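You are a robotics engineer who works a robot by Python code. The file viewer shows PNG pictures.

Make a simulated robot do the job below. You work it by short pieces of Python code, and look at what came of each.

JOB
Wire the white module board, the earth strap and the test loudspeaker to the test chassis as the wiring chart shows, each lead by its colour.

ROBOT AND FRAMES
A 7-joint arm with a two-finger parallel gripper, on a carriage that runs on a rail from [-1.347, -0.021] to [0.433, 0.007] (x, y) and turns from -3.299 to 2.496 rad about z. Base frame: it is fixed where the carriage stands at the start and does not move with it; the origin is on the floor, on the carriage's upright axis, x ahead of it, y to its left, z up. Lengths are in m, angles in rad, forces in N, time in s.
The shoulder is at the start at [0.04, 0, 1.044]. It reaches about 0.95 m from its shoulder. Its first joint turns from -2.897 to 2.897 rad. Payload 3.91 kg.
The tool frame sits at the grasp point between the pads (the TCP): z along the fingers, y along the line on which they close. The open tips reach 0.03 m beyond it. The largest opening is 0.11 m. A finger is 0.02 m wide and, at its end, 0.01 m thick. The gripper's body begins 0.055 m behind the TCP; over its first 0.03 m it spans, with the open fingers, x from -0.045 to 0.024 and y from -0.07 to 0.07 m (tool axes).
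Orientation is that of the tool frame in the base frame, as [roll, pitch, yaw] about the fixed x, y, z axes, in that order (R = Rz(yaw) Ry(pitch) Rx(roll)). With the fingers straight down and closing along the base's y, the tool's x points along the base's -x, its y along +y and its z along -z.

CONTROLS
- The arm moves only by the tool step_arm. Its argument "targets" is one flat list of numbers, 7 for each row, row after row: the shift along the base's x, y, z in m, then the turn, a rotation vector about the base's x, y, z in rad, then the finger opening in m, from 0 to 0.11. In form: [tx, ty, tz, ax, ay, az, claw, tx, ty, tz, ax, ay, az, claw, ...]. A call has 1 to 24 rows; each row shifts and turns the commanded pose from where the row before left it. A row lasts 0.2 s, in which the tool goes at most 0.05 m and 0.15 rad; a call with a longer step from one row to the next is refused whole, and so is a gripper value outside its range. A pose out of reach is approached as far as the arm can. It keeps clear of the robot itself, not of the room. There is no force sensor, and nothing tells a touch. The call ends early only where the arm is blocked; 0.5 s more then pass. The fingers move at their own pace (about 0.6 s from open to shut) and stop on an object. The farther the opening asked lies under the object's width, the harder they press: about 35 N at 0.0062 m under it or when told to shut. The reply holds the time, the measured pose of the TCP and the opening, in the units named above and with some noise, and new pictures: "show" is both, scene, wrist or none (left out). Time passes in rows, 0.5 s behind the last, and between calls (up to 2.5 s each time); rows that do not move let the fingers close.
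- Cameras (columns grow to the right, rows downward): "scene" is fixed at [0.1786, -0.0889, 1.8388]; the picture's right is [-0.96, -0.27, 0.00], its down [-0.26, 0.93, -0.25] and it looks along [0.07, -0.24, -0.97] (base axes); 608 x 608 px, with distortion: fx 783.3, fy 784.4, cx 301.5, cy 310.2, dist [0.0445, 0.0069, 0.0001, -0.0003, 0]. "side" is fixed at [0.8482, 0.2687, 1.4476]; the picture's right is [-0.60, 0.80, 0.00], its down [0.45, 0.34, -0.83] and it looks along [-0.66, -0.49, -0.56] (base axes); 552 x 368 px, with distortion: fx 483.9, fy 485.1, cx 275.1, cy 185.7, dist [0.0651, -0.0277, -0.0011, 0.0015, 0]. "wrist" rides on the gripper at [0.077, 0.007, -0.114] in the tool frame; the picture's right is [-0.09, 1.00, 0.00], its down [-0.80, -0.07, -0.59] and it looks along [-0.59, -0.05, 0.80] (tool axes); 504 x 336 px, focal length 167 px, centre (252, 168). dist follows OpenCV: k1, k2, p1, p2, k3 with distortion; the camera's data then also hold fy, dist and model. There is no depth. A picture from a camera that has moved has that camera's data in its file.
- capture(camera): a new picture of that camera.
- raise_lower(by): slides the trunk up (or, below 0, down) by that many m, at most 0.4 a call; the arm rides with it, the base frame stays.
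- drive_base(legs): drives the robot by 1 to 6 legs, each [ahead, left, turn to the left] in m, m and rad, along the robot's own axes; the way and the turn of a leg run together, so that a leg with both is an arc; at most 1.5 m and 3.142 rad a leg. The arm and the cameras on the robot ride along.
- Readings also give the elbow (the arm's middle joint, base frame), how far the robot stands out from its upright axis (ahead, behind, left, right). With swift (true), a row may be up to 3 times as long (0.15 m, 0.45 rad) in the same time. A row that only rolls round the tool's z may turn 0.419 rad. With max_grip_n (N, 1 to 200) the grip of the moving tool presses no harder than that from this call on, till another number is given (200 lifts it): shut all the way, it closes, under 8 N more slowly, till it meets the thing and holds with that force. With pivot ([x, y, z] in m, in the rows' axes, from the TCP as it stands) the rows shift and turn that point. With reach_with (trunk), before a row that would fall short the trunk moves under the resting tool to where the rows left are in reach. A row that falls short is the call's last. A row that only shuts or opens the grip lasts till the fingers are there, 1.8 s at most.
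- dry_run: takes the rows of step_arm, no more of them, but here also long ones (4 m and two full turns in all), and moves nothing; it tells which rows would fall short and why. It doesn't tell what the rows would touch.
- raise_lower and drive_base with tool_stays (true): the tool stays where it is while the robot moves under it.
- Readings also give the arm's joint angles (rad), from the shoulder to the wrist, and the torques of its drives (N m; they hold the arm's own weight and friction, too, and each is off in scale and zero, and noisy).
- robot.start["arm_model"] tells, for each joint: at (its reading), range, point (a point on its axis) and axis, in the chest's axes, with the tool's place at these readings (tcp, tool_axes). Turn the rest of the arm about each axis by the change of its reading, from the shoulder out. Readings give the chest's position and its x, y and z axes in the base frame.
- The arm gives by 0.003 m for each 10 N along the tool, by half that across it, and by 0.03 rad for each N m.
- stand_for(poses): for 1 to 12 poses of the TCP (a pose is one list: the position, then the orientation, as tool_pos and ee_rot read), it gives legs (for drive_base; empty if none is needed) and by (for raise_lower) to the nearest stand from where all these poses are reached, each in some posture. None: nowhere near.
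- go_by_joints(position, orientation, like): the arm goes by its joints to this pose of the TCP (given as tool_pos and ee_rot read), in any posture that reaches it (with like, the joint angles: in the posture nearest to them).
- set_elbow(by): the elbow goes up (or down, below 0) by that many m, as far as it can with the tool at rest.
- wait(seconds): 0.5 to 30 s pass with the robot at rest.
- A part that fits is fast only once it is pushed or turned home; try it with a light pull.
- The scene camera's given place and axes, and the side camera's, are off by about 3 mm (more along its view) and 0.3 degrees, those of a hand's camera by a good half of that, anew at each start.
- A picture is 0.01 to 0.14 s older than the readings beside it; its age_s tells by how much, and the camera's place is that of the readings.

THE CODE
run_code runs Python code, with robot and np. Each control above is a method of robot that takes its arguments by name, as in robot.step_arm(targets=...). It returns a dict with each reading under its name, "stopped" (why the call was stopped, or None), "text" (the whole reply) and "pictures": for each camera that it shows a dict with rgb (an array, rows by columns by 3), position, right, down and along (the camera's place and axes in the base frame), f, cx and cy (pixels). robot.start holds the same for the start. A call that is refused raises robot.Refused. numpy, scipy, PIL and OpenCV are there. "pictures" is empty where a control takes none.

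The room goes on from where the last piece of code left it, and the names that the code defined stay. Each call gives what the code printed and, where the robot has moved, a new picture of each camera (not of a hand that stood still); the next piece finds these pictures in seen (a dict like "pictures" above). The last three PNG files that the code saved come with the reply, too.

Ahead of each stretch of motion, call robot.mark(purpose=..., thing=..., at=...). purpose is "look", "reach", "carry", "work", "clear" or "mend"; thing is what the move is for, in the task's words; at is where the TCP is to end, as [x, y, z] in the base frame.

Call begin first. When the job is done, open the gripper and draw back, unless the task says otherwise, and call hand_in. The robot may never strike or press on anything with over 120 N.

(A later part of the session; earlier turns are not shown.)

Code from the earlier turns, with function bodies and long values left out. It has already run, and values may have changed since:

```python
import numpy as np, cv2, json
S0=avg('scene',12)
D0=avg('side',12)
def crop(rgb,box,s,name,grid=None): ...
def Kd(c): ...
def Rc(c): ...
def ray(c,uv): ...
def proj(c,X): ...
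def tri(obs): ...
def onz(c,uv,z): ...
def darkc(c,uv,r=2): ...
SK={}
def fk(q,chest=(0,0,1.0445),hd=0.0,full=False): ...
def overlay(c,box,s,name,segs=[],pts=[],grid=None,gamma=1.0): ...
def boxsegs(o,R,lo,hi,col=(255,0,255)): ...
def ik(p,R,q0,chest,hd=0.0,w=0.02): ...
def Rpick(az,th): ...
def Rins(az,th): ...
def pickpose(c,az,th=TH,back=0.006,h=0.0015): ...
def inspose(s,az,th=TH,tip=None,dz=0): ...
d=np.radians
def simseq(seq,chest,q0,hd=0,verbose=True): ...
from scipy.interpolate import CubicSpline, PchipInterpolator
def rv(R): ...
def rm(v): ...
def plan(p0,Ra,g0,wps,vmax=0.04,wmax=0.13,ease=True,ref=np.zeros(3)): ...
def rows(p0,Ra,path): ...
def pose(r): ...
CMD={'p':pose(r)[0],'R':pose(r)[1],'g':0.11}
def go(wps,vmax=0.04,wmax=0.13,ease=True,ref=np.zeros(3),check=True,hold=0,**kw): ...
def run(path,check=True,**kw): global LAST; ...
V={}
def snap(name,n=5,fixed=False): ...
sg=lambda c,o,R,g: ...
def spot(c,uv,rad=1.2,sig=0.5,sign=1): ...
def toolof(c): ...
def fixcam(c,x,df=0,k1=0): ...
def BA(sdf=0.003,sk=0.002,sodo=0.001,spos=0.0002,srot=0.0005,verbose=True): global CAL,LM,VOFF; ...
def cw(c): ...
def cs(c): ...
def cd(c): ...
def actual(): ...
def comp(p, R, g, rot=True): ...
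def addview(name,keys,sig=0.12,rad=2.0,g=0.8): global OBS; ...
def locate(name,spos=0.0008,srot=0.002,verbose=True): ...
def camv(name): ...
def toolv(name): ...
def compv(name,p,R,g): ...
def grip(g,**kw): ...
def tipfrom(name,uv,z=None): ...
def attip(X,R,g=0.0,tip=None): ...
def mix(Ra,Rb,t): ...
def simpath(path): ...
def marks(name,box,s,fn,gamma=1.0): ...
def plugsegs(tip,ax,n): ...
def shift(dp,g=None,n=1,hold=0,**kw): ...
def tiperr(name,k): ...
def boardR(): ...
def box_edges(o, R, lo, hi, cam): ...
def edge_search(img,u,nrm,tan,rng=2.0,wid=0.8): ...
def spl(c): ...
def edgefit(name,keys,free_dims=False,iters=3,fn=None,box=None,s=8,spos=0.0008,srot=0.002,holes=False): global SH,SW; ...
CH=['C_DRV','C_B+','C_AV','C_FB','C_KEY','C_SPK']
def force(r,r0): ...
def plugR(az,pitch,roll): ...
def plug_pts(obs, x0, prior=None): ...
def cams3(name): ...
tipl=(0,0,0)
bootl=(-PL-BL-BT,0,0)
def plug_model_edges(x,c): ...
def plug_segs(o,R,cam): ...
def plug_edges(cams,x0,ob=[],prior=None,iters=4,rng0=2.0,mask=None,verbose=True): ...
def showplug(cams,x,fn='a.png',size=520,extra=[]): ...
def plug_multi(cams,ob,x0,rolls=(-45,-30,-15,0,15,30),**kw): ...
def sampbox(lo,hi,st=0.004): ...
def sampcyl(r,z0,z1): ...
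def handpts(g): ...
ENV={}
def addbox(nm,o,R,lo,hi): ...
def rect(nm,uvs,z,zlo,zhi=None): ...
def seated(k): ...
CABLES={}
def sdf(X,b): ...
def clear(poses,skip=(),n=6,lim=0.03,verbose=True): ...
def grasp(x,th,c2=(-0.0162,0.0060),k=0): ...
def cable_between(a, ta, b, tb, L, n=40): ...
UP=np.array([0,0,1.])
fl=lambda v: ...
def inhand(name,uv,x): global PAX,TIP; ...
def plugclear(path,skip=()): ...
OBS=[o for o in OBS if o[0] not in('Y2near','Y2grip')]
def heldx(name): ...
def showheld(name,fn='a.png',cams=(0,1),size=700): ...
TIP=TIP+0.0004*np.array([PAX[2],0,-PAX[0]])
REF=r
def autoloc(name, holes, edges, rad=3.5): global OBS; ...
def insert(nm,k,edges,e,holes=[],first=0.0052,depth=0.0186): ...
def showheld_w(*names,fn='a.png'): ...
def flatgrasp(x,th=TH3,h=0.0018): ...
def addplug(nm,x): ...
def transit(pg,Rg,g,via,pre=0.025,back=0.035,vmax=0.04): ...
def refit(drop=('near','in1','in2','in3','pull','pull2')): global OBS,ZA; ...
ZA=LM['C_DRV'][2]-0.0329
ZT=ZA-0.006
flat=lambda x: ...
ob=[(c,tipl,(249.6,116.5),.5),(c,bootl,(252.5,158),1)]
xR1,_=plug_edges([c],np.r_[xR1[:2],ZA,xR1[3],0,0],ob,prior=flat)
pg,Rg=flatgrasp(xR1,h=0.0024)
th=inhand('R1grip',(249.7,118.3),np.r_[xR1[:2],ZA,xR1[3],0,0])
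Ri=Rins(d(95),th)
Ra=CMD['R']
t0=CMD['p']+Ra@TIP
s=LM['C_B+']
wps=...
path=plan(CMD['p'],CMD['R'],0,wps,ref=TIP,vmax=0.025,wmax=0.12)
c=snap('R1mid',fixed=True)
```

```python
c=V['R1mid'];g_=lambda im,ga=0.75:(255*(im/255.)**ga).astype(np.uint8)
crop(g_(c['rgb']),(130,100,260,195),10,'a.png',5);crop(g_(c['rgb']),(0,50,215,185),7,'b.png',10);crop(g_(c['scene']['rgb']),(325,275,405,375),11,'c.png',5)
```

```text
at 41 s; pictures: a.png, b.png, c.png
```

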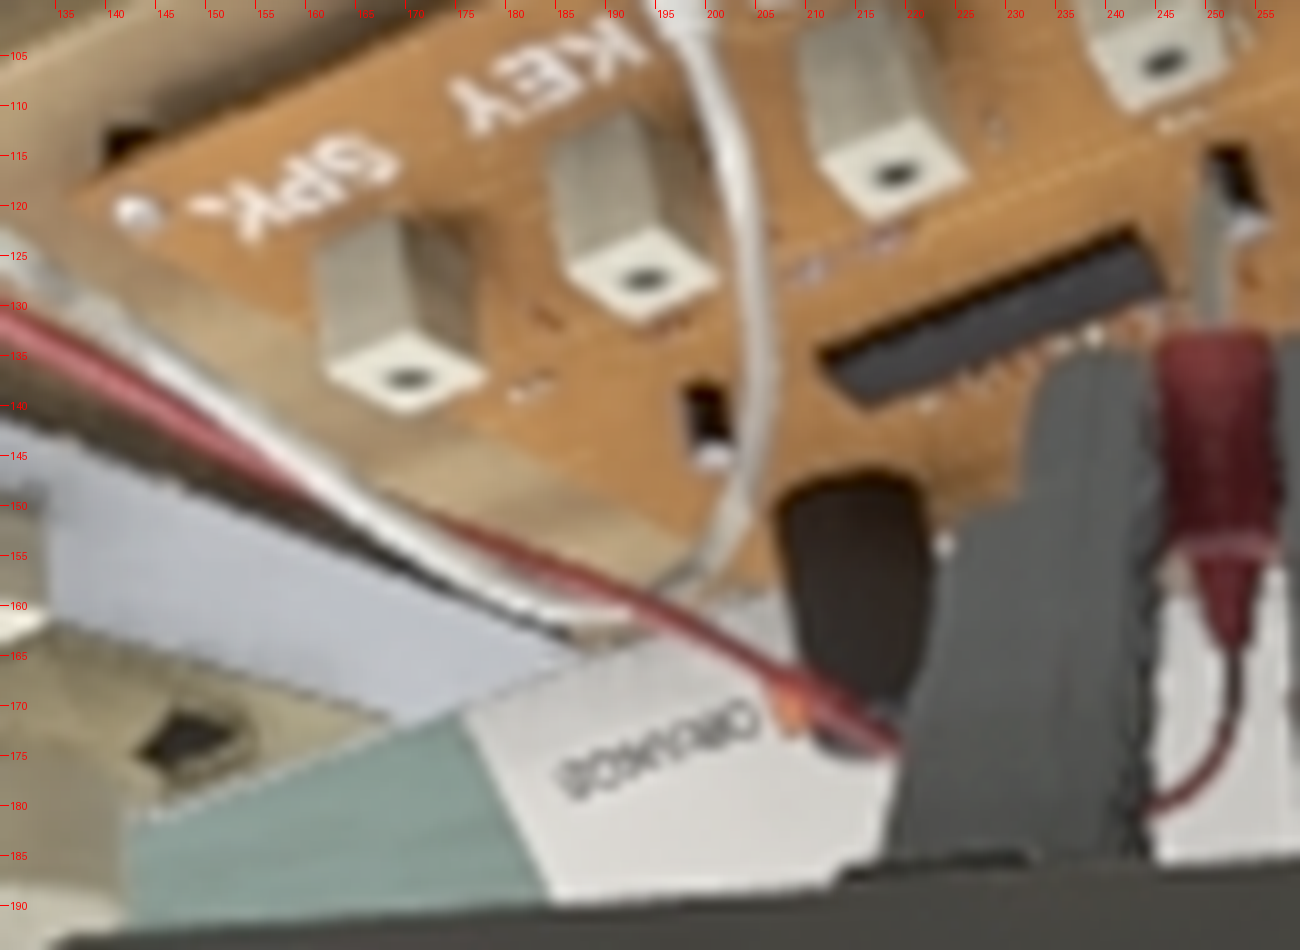

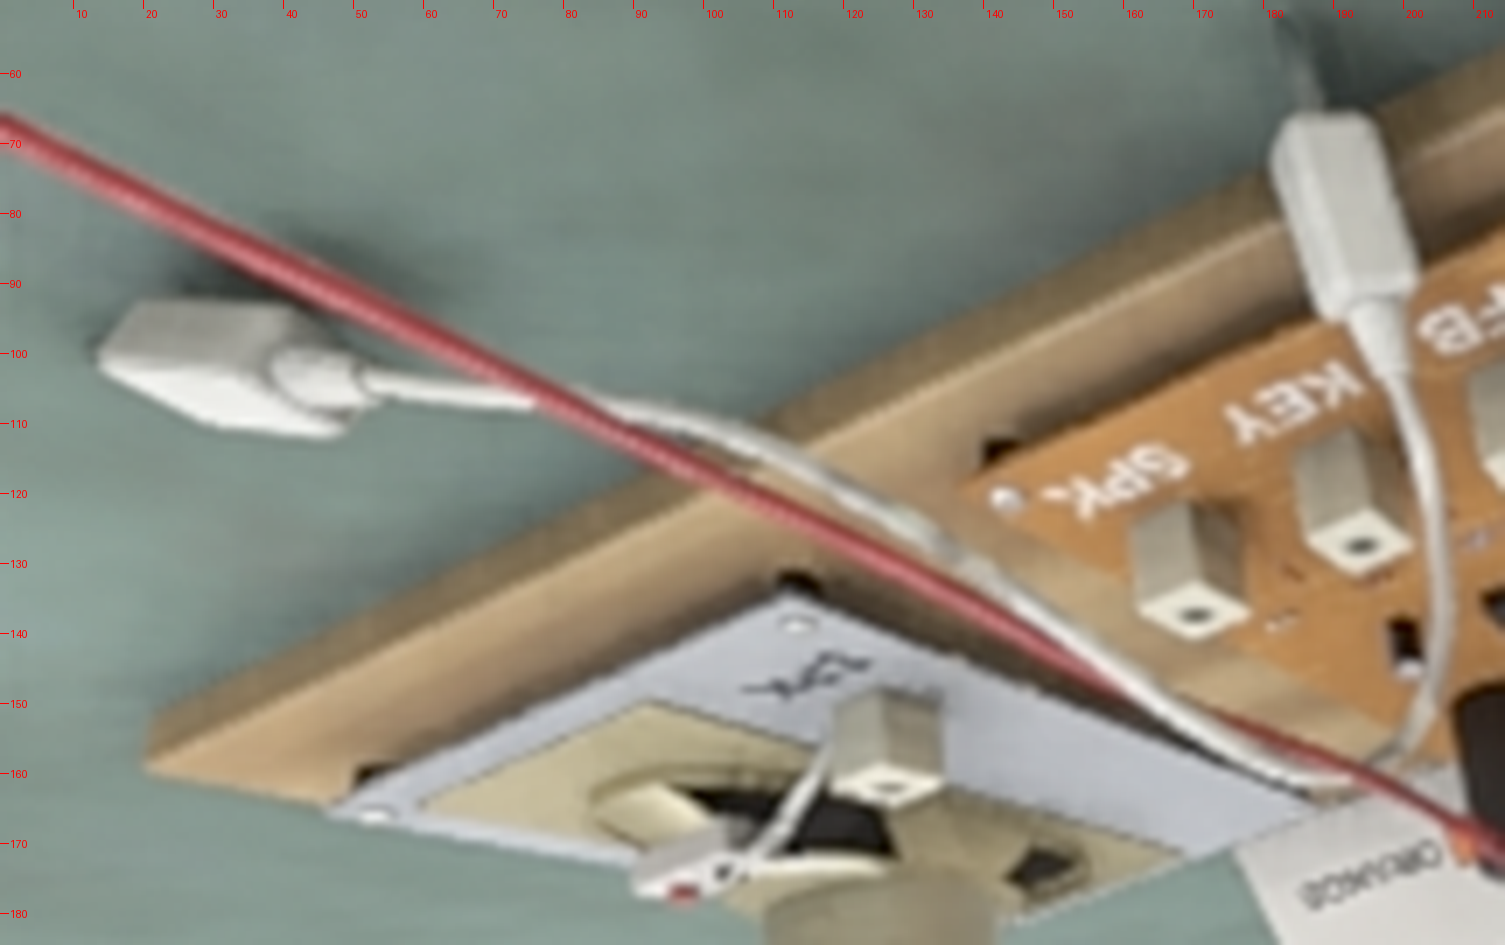

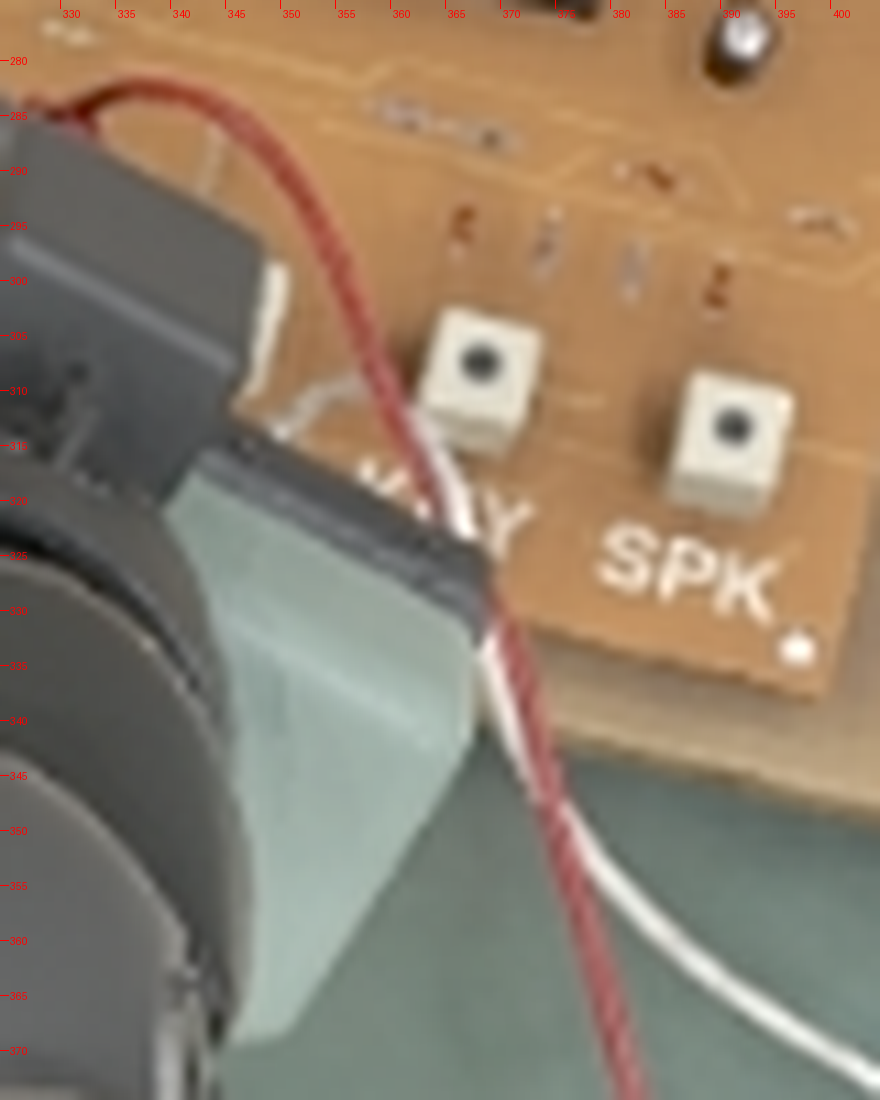

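```python
Ri=Rins(d(90),th);s=LM['C_B+']
clear([attip(s-0.014*UP,Ri,0.019)],skip=('C_B+',))
p,R,g=attip(s+[0.0015,-0.0005,0.013],Ri)
r=go([(p,R,0.0)],ref=TIP,vmax=0.015,wmax=0.11);c=snap('R1hov',fixed=True)
autoloc('R1hov',[],['C_B+','C_AV','C_DRV','M_FB','M_GND']);e=tiperr('R1hov','C_B+');showheld('R1hov')
overlay(camv('R1hov'),(60,30,400,190),4,'b.png',pts=[LM[k] for k in SK],grid=10)
```

```text
clear mm: f+/plug@C_DRV 5.6@0, f+/C_DRV 5.9@0, f-/C_AV 7.1@0, f+/yellow 13.1@0, f+/chas 19.4@0, f-/chas 19.4@0
t 42.2 rows 5 tcp [ 0.2575 -0.3512  0.8532] err mm [-1.4 -0.2 -0.6] rot err [-0.0007 -0.0004 -0.0023] g 0.0109 stopped None
  q [-0.429, 1.222, -1.122, 2.002, 0.744, 0.161, 0.733] tau [1.19, -17.97, -8.75, -3.26, -0.02, -0.51, -0.03] elbow [0.1827, 0.1157, 1.1594] chest [-0.2023, -0.0036, 1.0431]
R1hov cam in tool [ 0.0791  0.0079 -0.1134] [ 0.0006  0.0007 -0.    ]
R1hov edges 114 med|r| 0.19 offset [-0.2  1.6  0.3  0.8  0.7 -1.3] dims [12.36 17.56]
R1hov tip-socket mm [ 1.2  -0.24 11.8 ] axis [ 0.0018  0.0003 -1.    ]
at 48 s; pictures: scene, wrist, side, a.png, b.png
```

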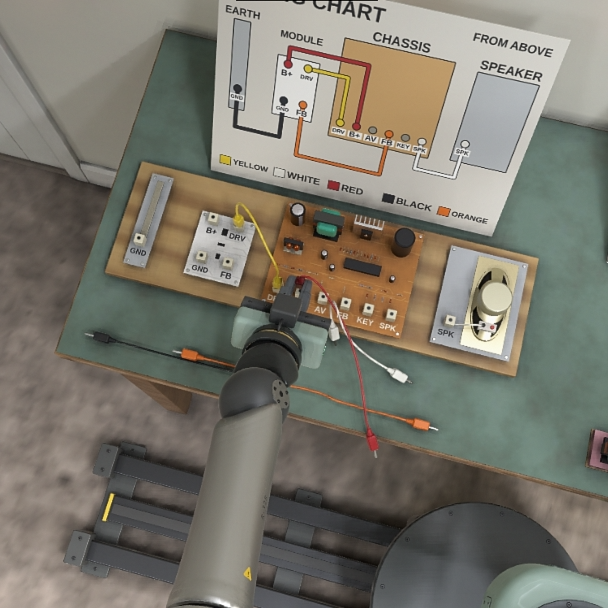

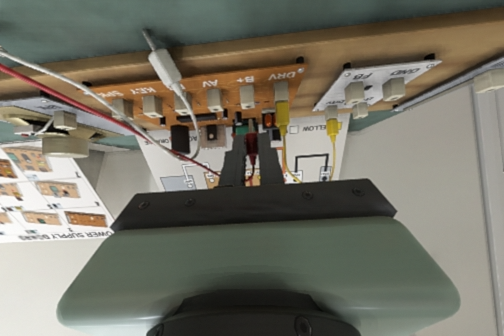

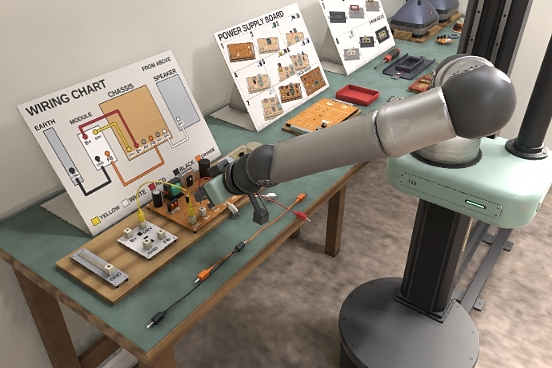

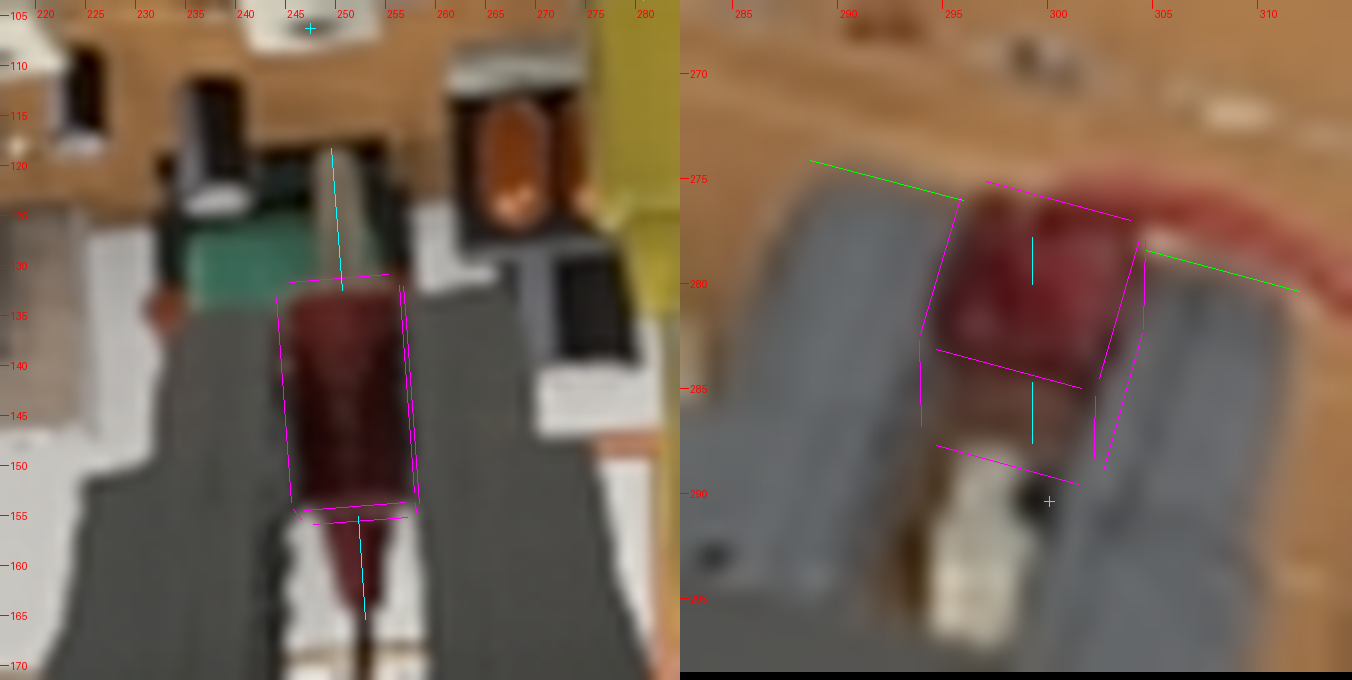

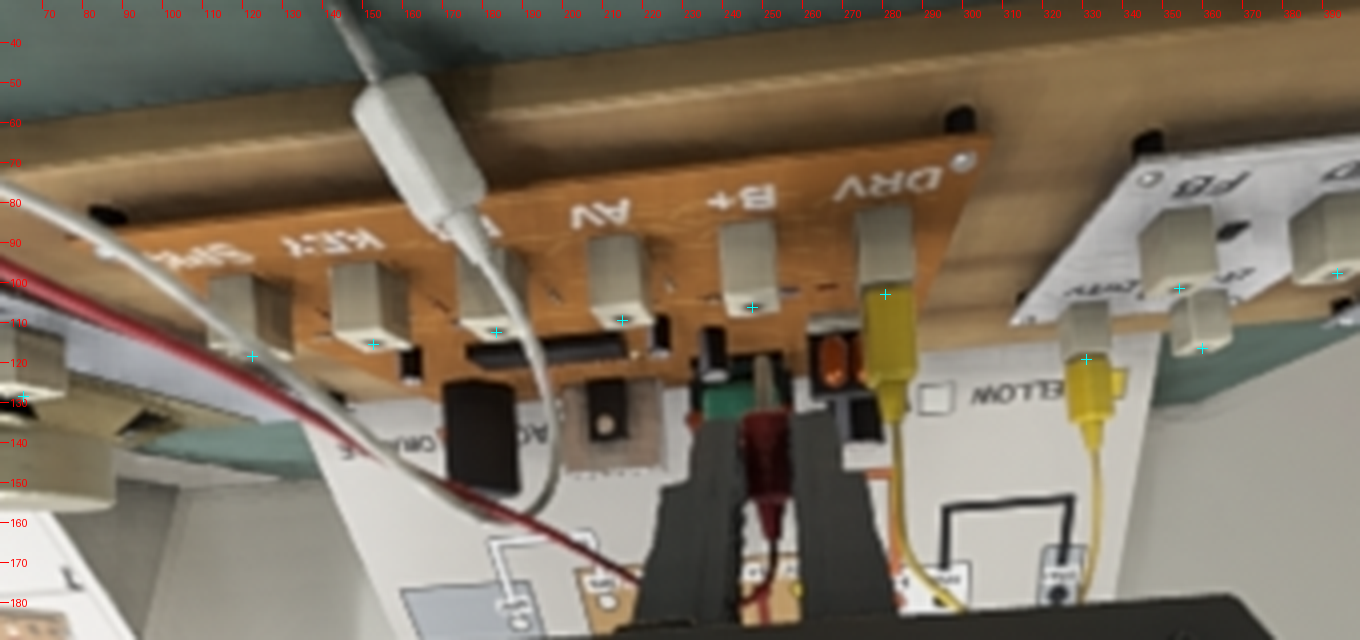

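```python
def approach(nm,k,edges,e,holes=[]):
    global REF
    robot.mark(purpose='work',thing=THING,at=fl(CMD['p']-e-0.014*UP))
    REF=shift(-e+0.0025*UP,n=2);snap(nm+'near',fixed=True);autoloc(nm+'near',holes,edges);return tiperr(nm+'near',k)
THING='red plug into chassis B+';ED=['C_B+','C_AV','C_DRV','C_KEY','M_FB','M_GND']
e=approach('R1','C_B+',ED,e)
if np.linalg.norm(e[:2])<0.0012: insert('R1','C_B+',ED[1:],e,depth=0.0192)
else: showheld('R1near')
```

```text
t 49.0 rows 2 tcp [ 0.2573 -0.3513  0.8444] err mm [-0.4 -0.5 -0.1] rot err [ 0.0003 -0.001   0.0015] g 0.0109 stopped None
  q [-0.421, 1.232, -1.107, 1.998, 0.75, 0.148, 0.738] tau [1.49, -18.98, -7.87, -2.83, 0.03, -0.55, 0.03] elbow [0.1837, 0.1145, 1.1537] chest [-0.2023, -0.0036, 1.0431]
R1near cam in tool [ 0.0781  0.0078 -0.1141] [ 0.0036 -0.0018  0.0003]
R1near edges 145 med|r| 0.25 offset [-0.7  0.2  0.2  0.5  1.4 -1.3] dims [12.48 17.39]
R1near tip-socket mm [ 0.08 -0.21  3.04] axis [ 0.0009 -0.0009 -1.    ]
t 52.3 rows 3 tcp [ 0.256  -0.35    0.8357] err mm [-1.7  0.6 -0.6] rot err [-0.0027 -0.0028 -0.0022] g 0.0109 stopped None
  q [-0.417, 1.244, -1.093, 1.998, 0.759, 0.133, 0.745] tau [0.92, -17.9, -7.22, -1.59, -0.06, 0.12, -0.01] elbow [0.1847, 0.1145, 1.1501] chest [-0.2022, -0.0036, 1.0431]
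force on the thing N [-2.2  2.6  0.1]
R1in1 cam in tool [ 0.0761  0.0075 -0.114 ] [-0.0011 -0.0018 -0.0009]
R1in1 edges 121 med|r| 0.12 offset [-0.1  0.2 -0.4  0.5  0.7  0.6] dims [12.49 17.51]
R1in1 tip-socket mm [-0.1   0.19 -3.92] axis [ 0.0027 -0.0038 -1.    ]
t 53.6 rows 5 tcp [ 0.2569 -0.3496  0.8264] err mm [-0.8  1.   4.1] rot err [-0.0097 -0.0064  0.0026] g 0.0109 stopped None
  q [-0.412, 1.265, -1.075, 1.991, 0.77, 0.117, 0.757] tau [2.04, -14.98, -2.18, -0.69, 0.22, 1.62, 0.1] elbow [0.1871, 0.1146, 1.1408] chest [-0.2024, -0.0036, 1.0439]
force on the thing N [ -2.4   0.4 -12.1]
R1in2 cam in tool [ 0.0766  0.0075 -0.1135] [0.0023 0.0013 0.001 ]
R1in2 edges 120 med|r| 0.24 offset [-0.3  0.4 -0.4  0.5  1.7  0.6] dims [12.45 17.36]
R1in2 tip-socket mm [  0.05   0.35 -14.05] axis [ 0.0058 -0.0078 -1.    ]
at 54 s; pictures: scene, wrist, side, a.png
```

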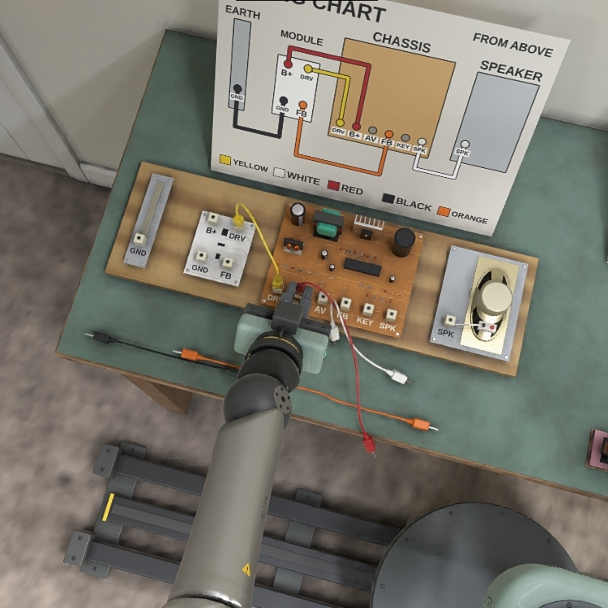

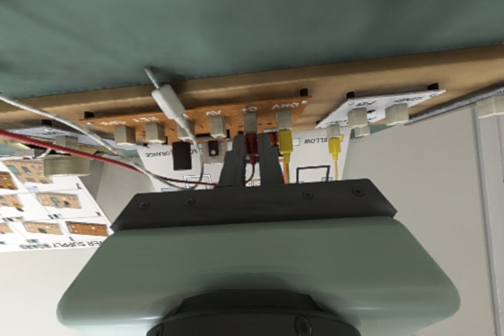

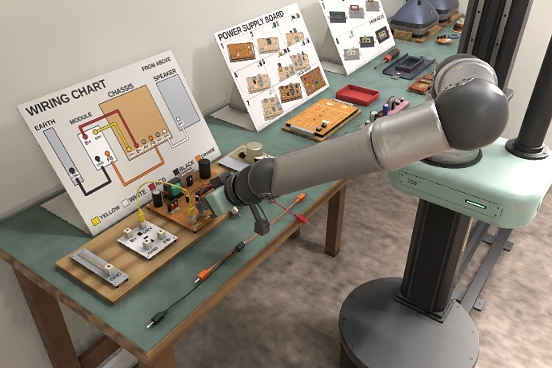

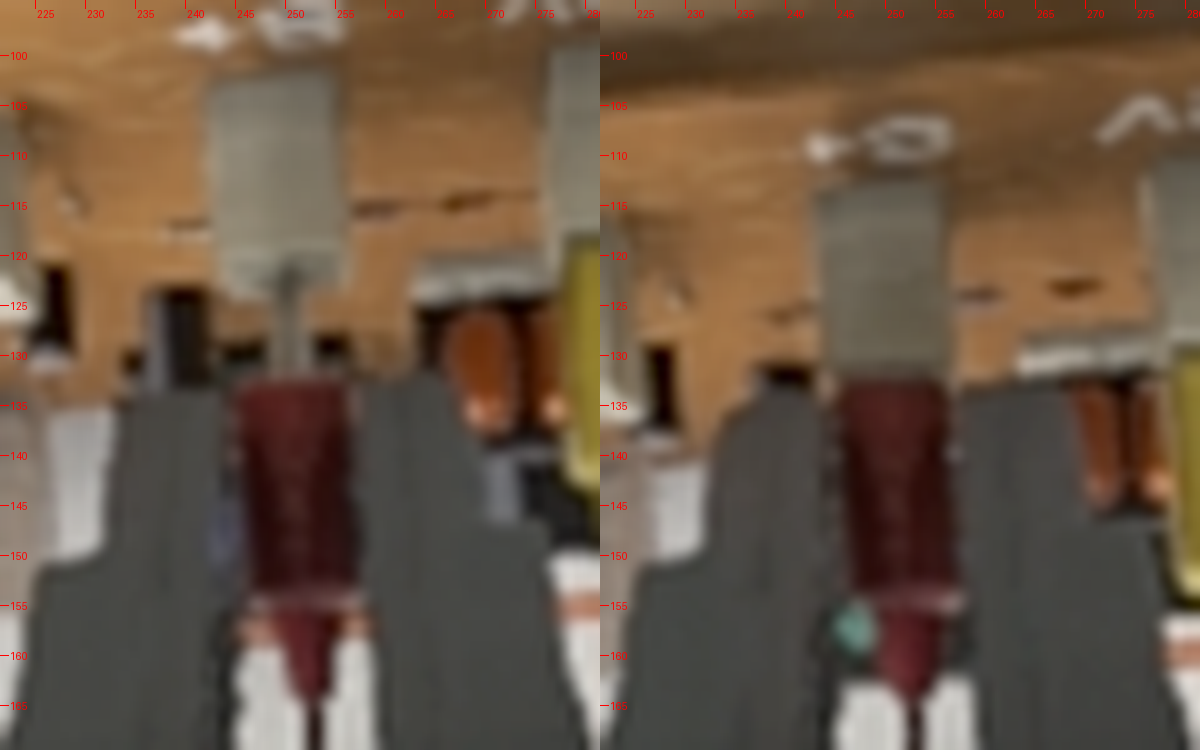

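```python
def pull(nm,k,edges,up=0.0070,fn='a.png'):
    r=shift(up*UP,n=2);force(r,REF);snap(nm+'pull',fixed=True);autoloc(nm+'pull',[],edges);tiperr(nm+'pull',k);showheld_w(nm+'in2',nm+'pull',fn=fn);seated(k)
pull('R1','C_B+',ED[1:])
c=V['R1pull']
crop(g_(c['scene']['rgb'],0.85),(290,270,450,470),6,'b.png',10);crop(g_(c['rgb'],0.85),(0,55,240,195),6,'c.png',10)
```

```text
t 54.3 rows 2 tcp [ 0.257  -0.3499  0.8267] err mm [-0.7  0.7 -2.6] rot err [ 0.0003 -0.001  -0.0015] g 0.0109 stopped None
  q [-0.407, 1.255, -1.073, 1.991, 0.764, 0.122, 0.75] tau [2.38, -19.75, -9.69, -0.8, -0.31, -0.44, -0.07] elbow [0.1849, 0.1122, 1.1438] chest [-0.2024, -0.0041, 1.0427]
force on the thing N [-4.   1.5  5.2]
R1pull cam in tool [ 0.077   0.0068 -0.1138] [-0.0007  0.0013 -0.0018]
R1pull edges 120 med|r| 0.22 offset [-0.3  0.6  0.3  0.5  0.8 -1.2] dims [12.51 17.42]
R1pull tip-socket mm [ -0.1    0.32 -13.94] axis [ 0.0017  0.0021 -1.    ]
at 54 s; pictures: scene, wrist, side, a.png, b.png, c.png
```

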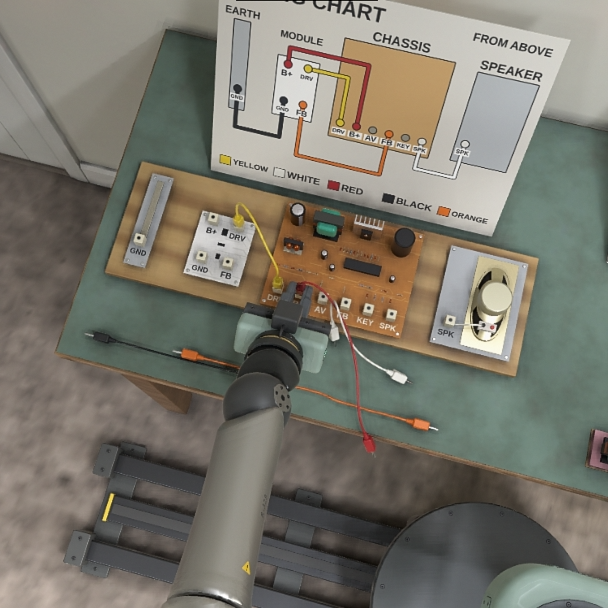

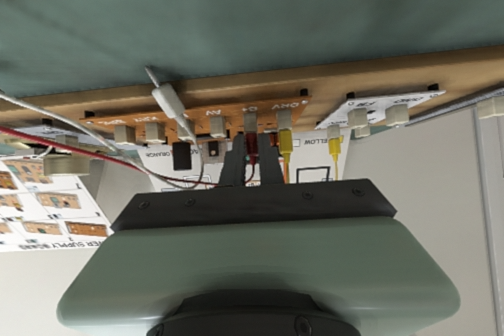

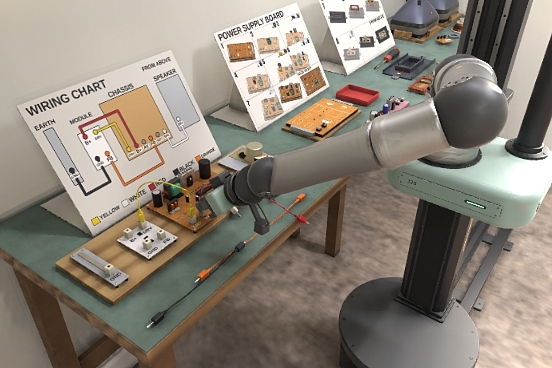

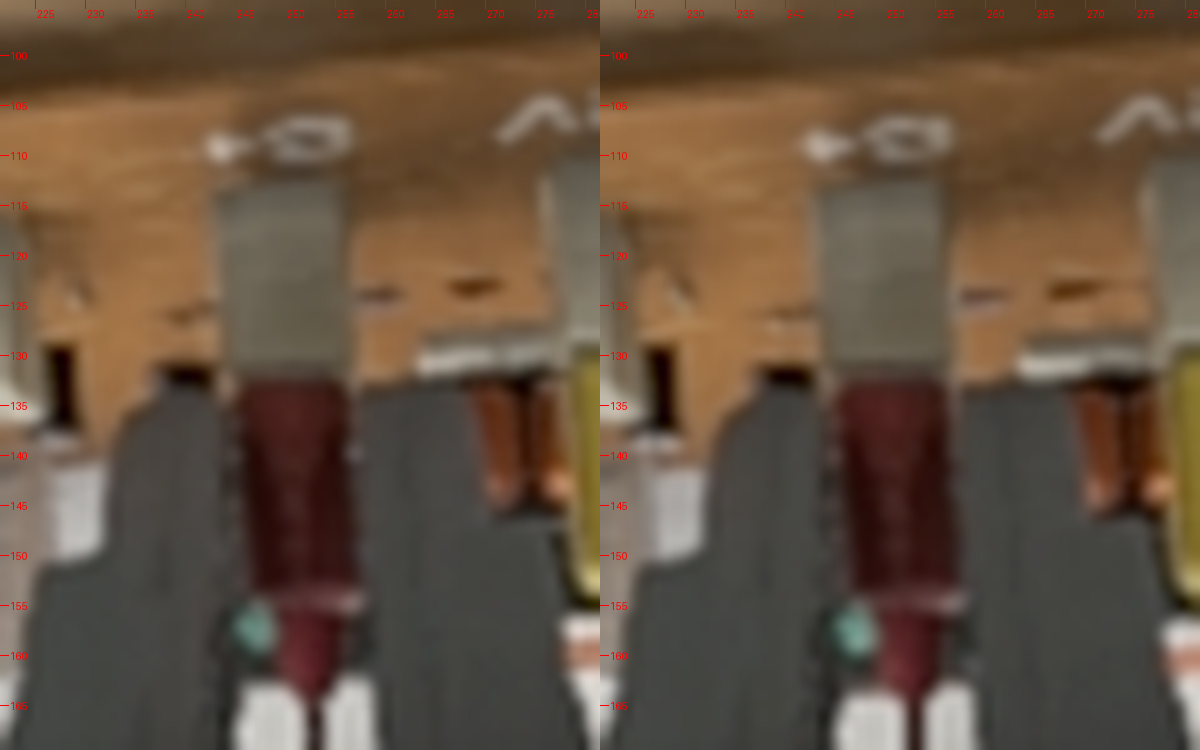

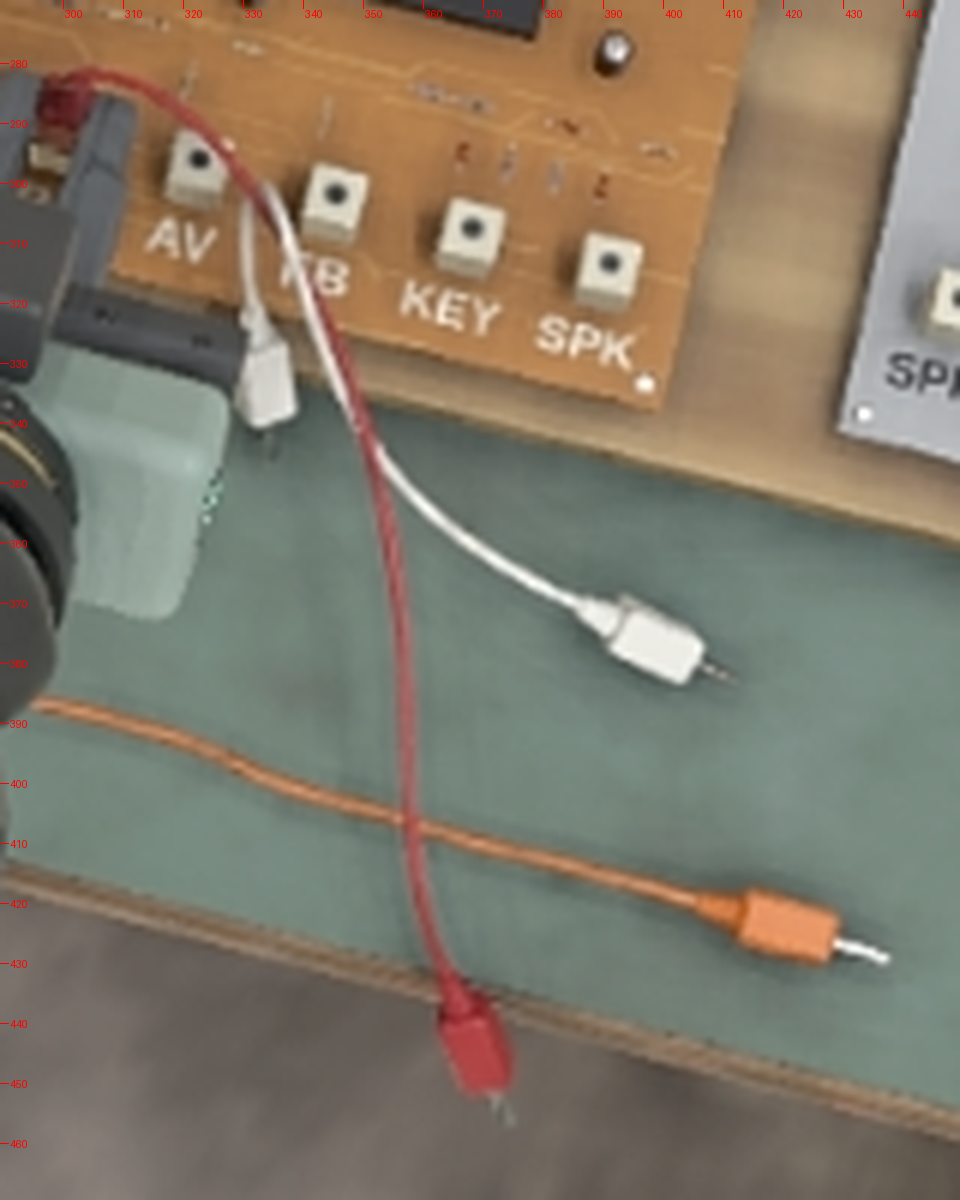

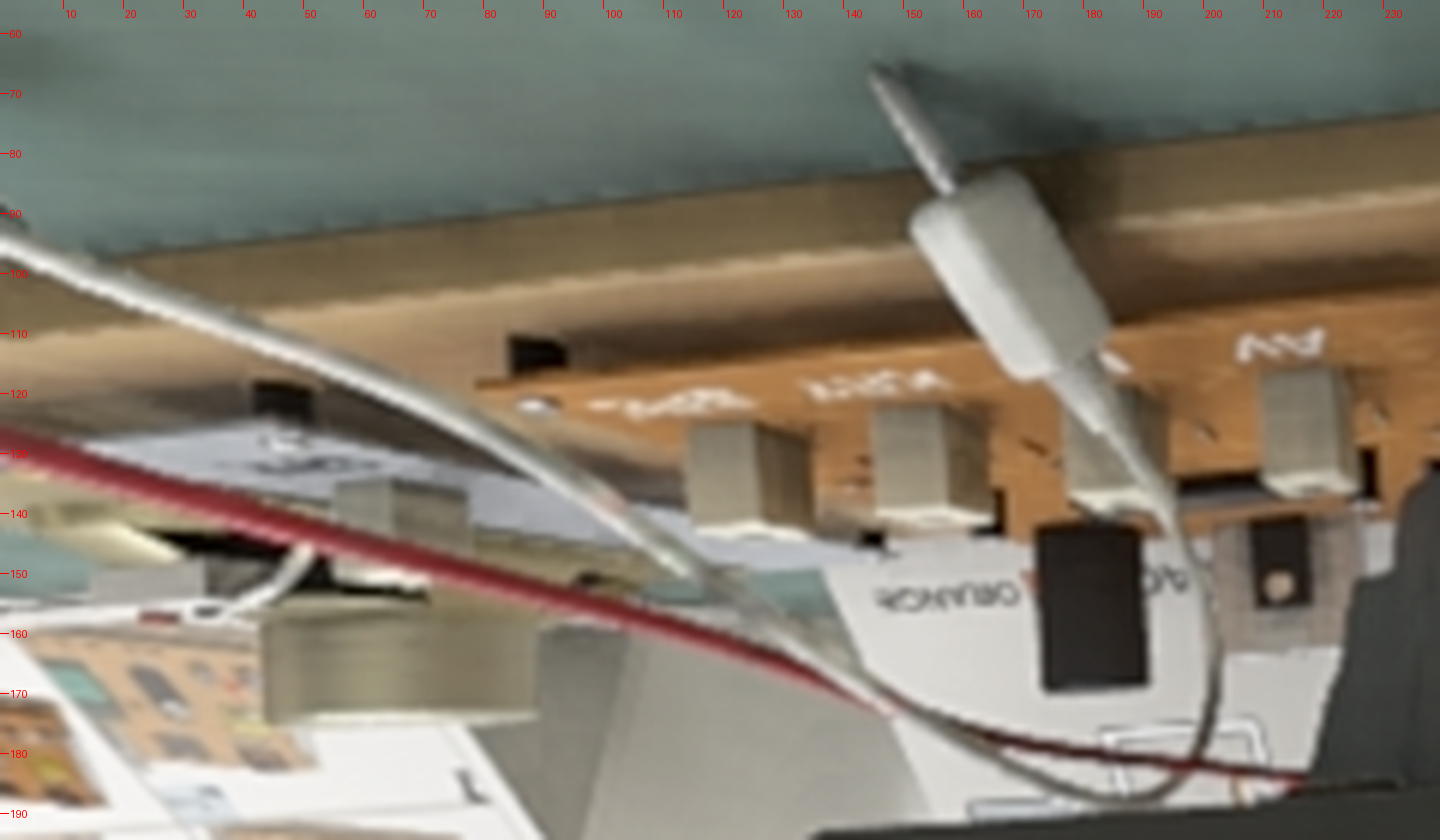

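```python
def dense(U,n=8):
    U=np.array(U,float);t=np.r_[0,np.cumsum(np.linalg.norm(np.diff(U,axis=0),axis=1))];return PchipInterpolator(t,U)(np.linspace(0,t[-1],int(t[-1]*n/8)+2))
def curve3(cA,UA,cB,UB):
    RB=[ray(cB,u) for u in dense(UB,16)];oB=RB[0][0];VB=np.array([r_[1] for r_ in RB]);out=[]
    for u in UA:
        o,v=ray(cA,u);n=np.cross(VB,v);dist=np.abs(n@(oB-o))/np.linalg.norm(n,axis=1);j=dist.argmin()
        if dist[j]<0.0015: out.append(tri([(cA,u),(cB,proj(cB,oB+0.2*VB[j]))])[0])
    return np.array(out)
C3=cams3('R1pull')
redS=[(305,282),(315,286),(325,293),(333,303),(342,320),(349,340),(354,360),(356,380),(357,405),(359,420),(363,431)]
redW=[(0,128.5),(40,141),(80,153),(120,163),(145,172),(165,178),(195,181.5),(215,184)]
print(curve3(C3[1],redS,C3[0],redW).round(3))
whS=[(333,300),(338,312),(344,330),(352,346),(362,357),(374,364),(385,370)];whW=[(0,95),(40,109),(80,127),(110,146),(145,170),(170,185),(186,189),(197,184)]
print(curve3(C3[1],whS,C3[0],whW).round(3))
print('wire',tri([(cs(S0),(455.5,324)),(cd(D0),(258.5,166))]),tri([(cs(S0),(483,325)),(cd(D0),(263.7,157.5))]))
crop(g_(C3[2]['rgb']),(215,175,325,240),11,'b.png',5)
cS1=C3[1];ob=[(cS1,tipl,(412,382.5),.6),(cS1,bootl,(385.5,370),.7)]
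x=plug_pts(ob,[0.07,-0.285,ZA,d(168),0,0],flat);xW2,_=plug_edges([cS1],x,ob,prior=flat);showplug([cS1,C3[2]],xW2)
```

```text
[[ 0.221 -0.367  0.845]
 [ 0.208 -0.358  0.842]
 [ 0.191 -0.34   0.837]
 [ 0.175 -0.319  0.826]
 [ 0.162 -0.297  0.818]]
[[ 0.198 -0.347  0.846]
 [ 0.185 -0.329  0.832]
 [ 0.169 -0.315  0.814]
 [ 0.152 -0.307  0.799]
 [ 0.134 -0.304  0.789]
 [ 0.117 -0.302  0.782]]
wire (array([ 0.04041463, -0.38566851,  0.79559727]), [np.float64(0.0008748155238101382), np.float64(0.0008748155238100471)]) (array([ 0.00572884, -0.39403527,  0.80064099]), [np.float64(0.0005533496711322776), np.float64(0.0005533496711323684)])
pts fit [ 0.0739 -0.2979  0.7656] [169.8   0.    0. ] res [ 2.9  1.3 -3.4 -1.5  0.1  0.   0.  -0.   0.   0. ]
edge fit tip [ 0.0727 -0.2966  0.7656] az,pitch,roll [169.    0.    4.7] n 29 score -2.9 sd [0.5 0.7 0.2] [1.5 0.3 2.1]
at 54 s; pictures: b.png, a.png
```

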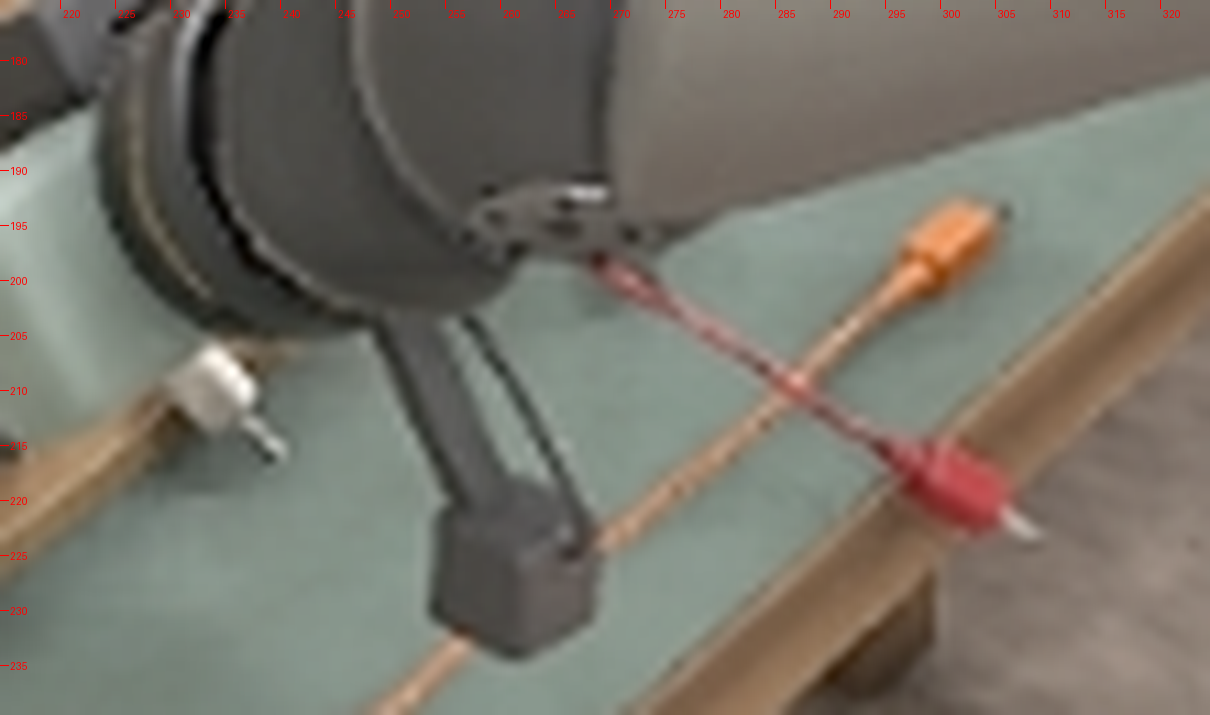

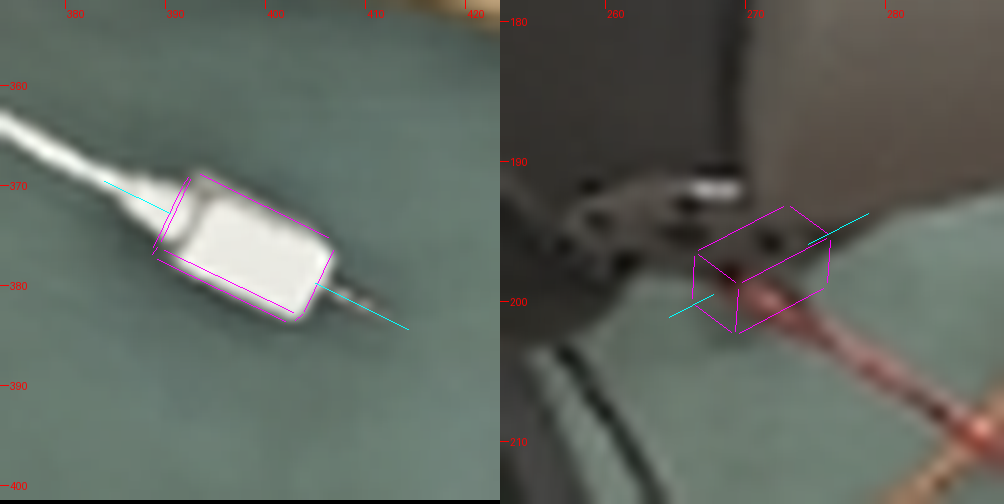

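```python
lean=lambda x:np.array([(x[2]-ZT-0.0012)/0.0006])
x=plug_pts(ob,[0.075,-0.297,ZT+0.001,d(169),d(25),0],lean);xW2=plug_multi([cS1],ob,x,rolls=(-20,0,20),prior=lean);showplug([cS1],xW2)
print(xW2[:3]-0.046*plugR(*xW2[3:])[:,0])
R2b=tri([(C3[1],(363,431)),(C3[2],(294,215))]);R2t=tri([(C3[1],(374.5,456.5)),(C3[2],(309,223.5))]);print(R2b,R2t)
def poly(P_,st=0.003):
    P_=np.array(P_,float);t=np.r_[0,np.cumsum(np.linalg.norm(np.diff(P_,axis=0),axis=1))];return PchipInterpolator(t,P_)(np.arange(0,t[-1],st))
CABLES['red']=poly([LM['C_B+']+0.032*UP,(0.25,-0.374,0.846),(0.235,-0.371,0.85),(0.221,-0.367,0.845),(0.191,-0.34,0.837),(0.162,-0.297,0.818),(0.142,-0.25,0.785),R2b[0]])
CABLES['white']=poly([xW2[:3]-0.046*plugR(*xW2[3:])[:,0],(0.134,-0.304,0.789),(0.152,-0.307,0.799),(0.169,-0.315,0.814),(0.185,-0.329,0.832),(0.198,-0.347,0.848),(0.21,-0.36,0.84),(0.208,-0.35,0.8),(0.197,-0.322,0.762)])
CABLES['spkwire']=poly([(0.046,-0.385,0.792),(0.0404,-0.3857,0.7956),(0.0057,-0.394,0.8006)])
TH4=d(38);pg,Rg=grasp(xW2,TH4,(-0.0165,0.0075));print(Rg[:,2]);clear([(pg,Rg,0.022)])
tip=Rg.T@(xW2[:3]-pg)
for az in (65,90,110): clear([attip(LM['S_SPK']-0.014*UP,Rins(d(az),TH4),0.02,tip)],skip=('S_SPK','white','red'))
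path,pb=transit(pg,Rg,0.022,[((0.21,-0.285,0.905),0.2),((0.12,-0.28,0.885),0.72)],pre=0.03)
```

```text
pts fit [ 0.076  -0.2992  0.7608] [175.9  27.5   0. ] res [ 0.   0.  -0.  -0.   0.2  0.1  0.  -0. ]
pts fit [ 0.0759 -0.2993  0.7603] [175.9  27.5   0. ] res [-0.  0.  0. -0.  0. -0.  0.]
edge fit tip [ 0.0761 -0.2983  0.7608] az,pitch,roll [175.3  27.5  12.7] n 25 score 16.6 sd [0.6 0.5 0.6] [1.4 2.2 2.2]
edge fit tip [ 0.0761 -0.2983  0.7608] az,pitch,roll [175.3  27.5  12.8] n 25 score 17.3 sd [0.6 0.5 0.6] [1.4 2.2 2.2]
edge fit tip [ 0.0761 -0.2987  0.7608] az,pitch,roll [175.3  27.6  17. ] n 26 score 18.7 sd [0.5 0.5 0.6] [1.2 2.1 2.3]
[ 0.11672404 -0.30200254  0.78211887]
(array([ 0.12516481, -0.21538727,  0.77064319]), [np.float64(0.00026494685587456833), np.float64(0.00026494685587443286)]) (array([ 0.10010095, -0.18951265,  0.74226289]), [np.float64(9.993866557257075e-05), np.float64(9.993866557263797e-05)])
[-0.21417802 -0.21356824 -0.95316126]
  clear mm: f+/table 7.0@0, f-/white 12.0@0, f+/white 12.0@0, f-/table 15.3@0, f-/wood 20.2@0, box/red 27.2@0
  clear mm: f-/spkwire 7.9@0, f+/spkwire 17.3@0, f+/spk 19.9@0, f-/spk 19.9@0, f-/magnet 22.9@0
  clear mm: f-/spkwire 4.3@0, f+/spkwire 15.4@0, f-/magnet 15.5@0, f+/spk 19.9@0, f-/spk 19.9@0
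  clear mm: f-/spkwire 1.5@0, f+/spkwire 13.7@0, f-/magnet 14.0@0, f+/spk 19.9@0, f-/spk 19.9@0
14 rows
  clear mm: f+/plug@C_DRV 6.3@0, f-/plug@C_B+ 7.2@0, f+/plug@C_B+ 7.5@0, f-/red 13.9@0, f+/yellow 14.0@0, f+/red 15.0@0
sim end q [ 0.16  0.63 -0.59  2.22  0.07  0.41 -0.48] max step 0.16 min|q6| 0.14 err 0.0
every row is in reach
at 54 s; pictures: scene, wrist, side, a.png
```

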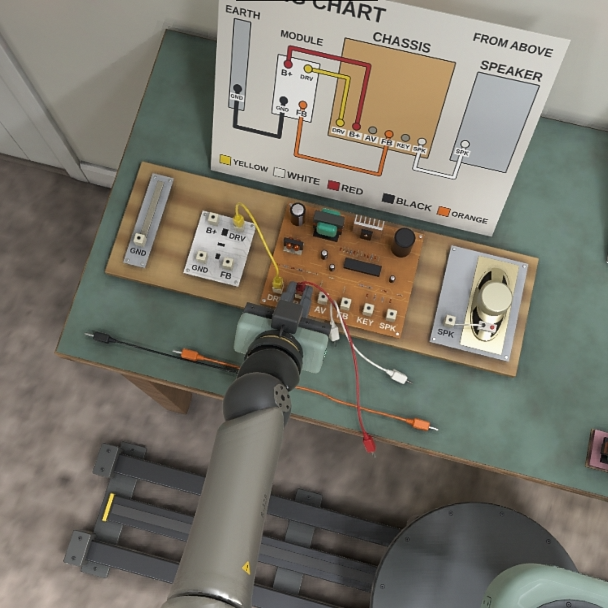

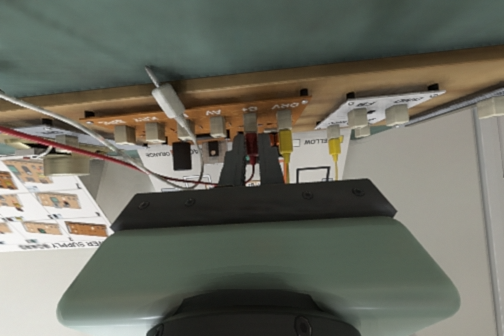

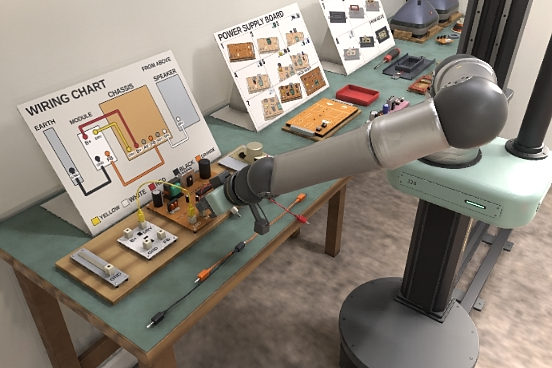

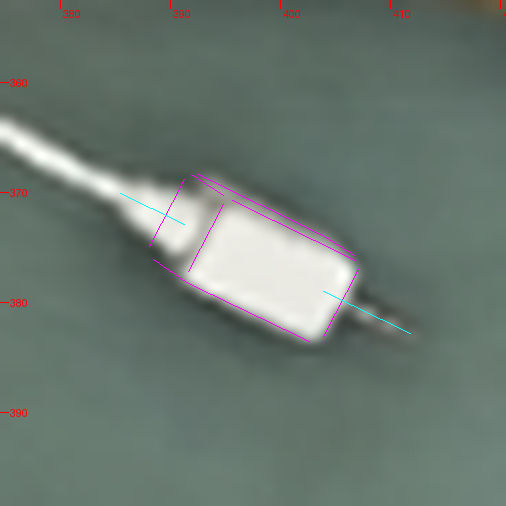

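```python
robot.mark(purpose='clear',thing='red plug in chassis B+',at=fl(pb))
r=grip(0.020)
path[0]=(path[0][0],path[0][1],0.020);path[1]=(path[1][0],path[1][1],0.020)
robot.mark(purpose='reach',thing='white lead, plug for speaker SPK',at=fl(pg))
r=run(path);c=snap('W2pre',fixed=True)
overlay(cw(c),(100,20,360,190),5,'a.png',pts=[LM[k] for k in SK],grid=10)
showplug(cams3('W2pre'),xW2,'b.png')
```

```text
t 55.5 rows 1 tcp [ 0.2563 -0.3504  0.829 ] err mm [-1.4  0.2 -0.3] rot err [ 0.0013 -0.0022  0.001 ] g 0.0198 stopped None
  q [-0.407, 1.25, -1.075, 1.991, 0.761, 0.124, 0.747] tau [0.76, -18.8, -8.06, -2.64, 0.05, -0.41, -0.01] elbow [0.187, 0.1115, 1.146] chest [-0.2027, -0.004, 1.043]
t 58.8 rows 14 tcp [ 0.104  -0.2914  0.8294] err mm [-2.1 -0.4 -1.9] rot err [ 0.0066 -0.0008  0.0038] g 0.0239 stopped None
  q [0.178, 0.63, -0.565, 2.225, 0.056, 0.408, -0.471] tau [0.89, -16.72, -2.44, -4.08, -0.02, 0.1, -0.03] elbow [0.0812, -0.0648, 1.3308] chest [-0.2028, -0.0038, 1.043]
W2pre cam in tool [ 0.076   0.0062 -0.1132] [ 0.0016 -0.      0.0002]
at 59 s; pictures: scene, wrist, side, a.png, b.png
```

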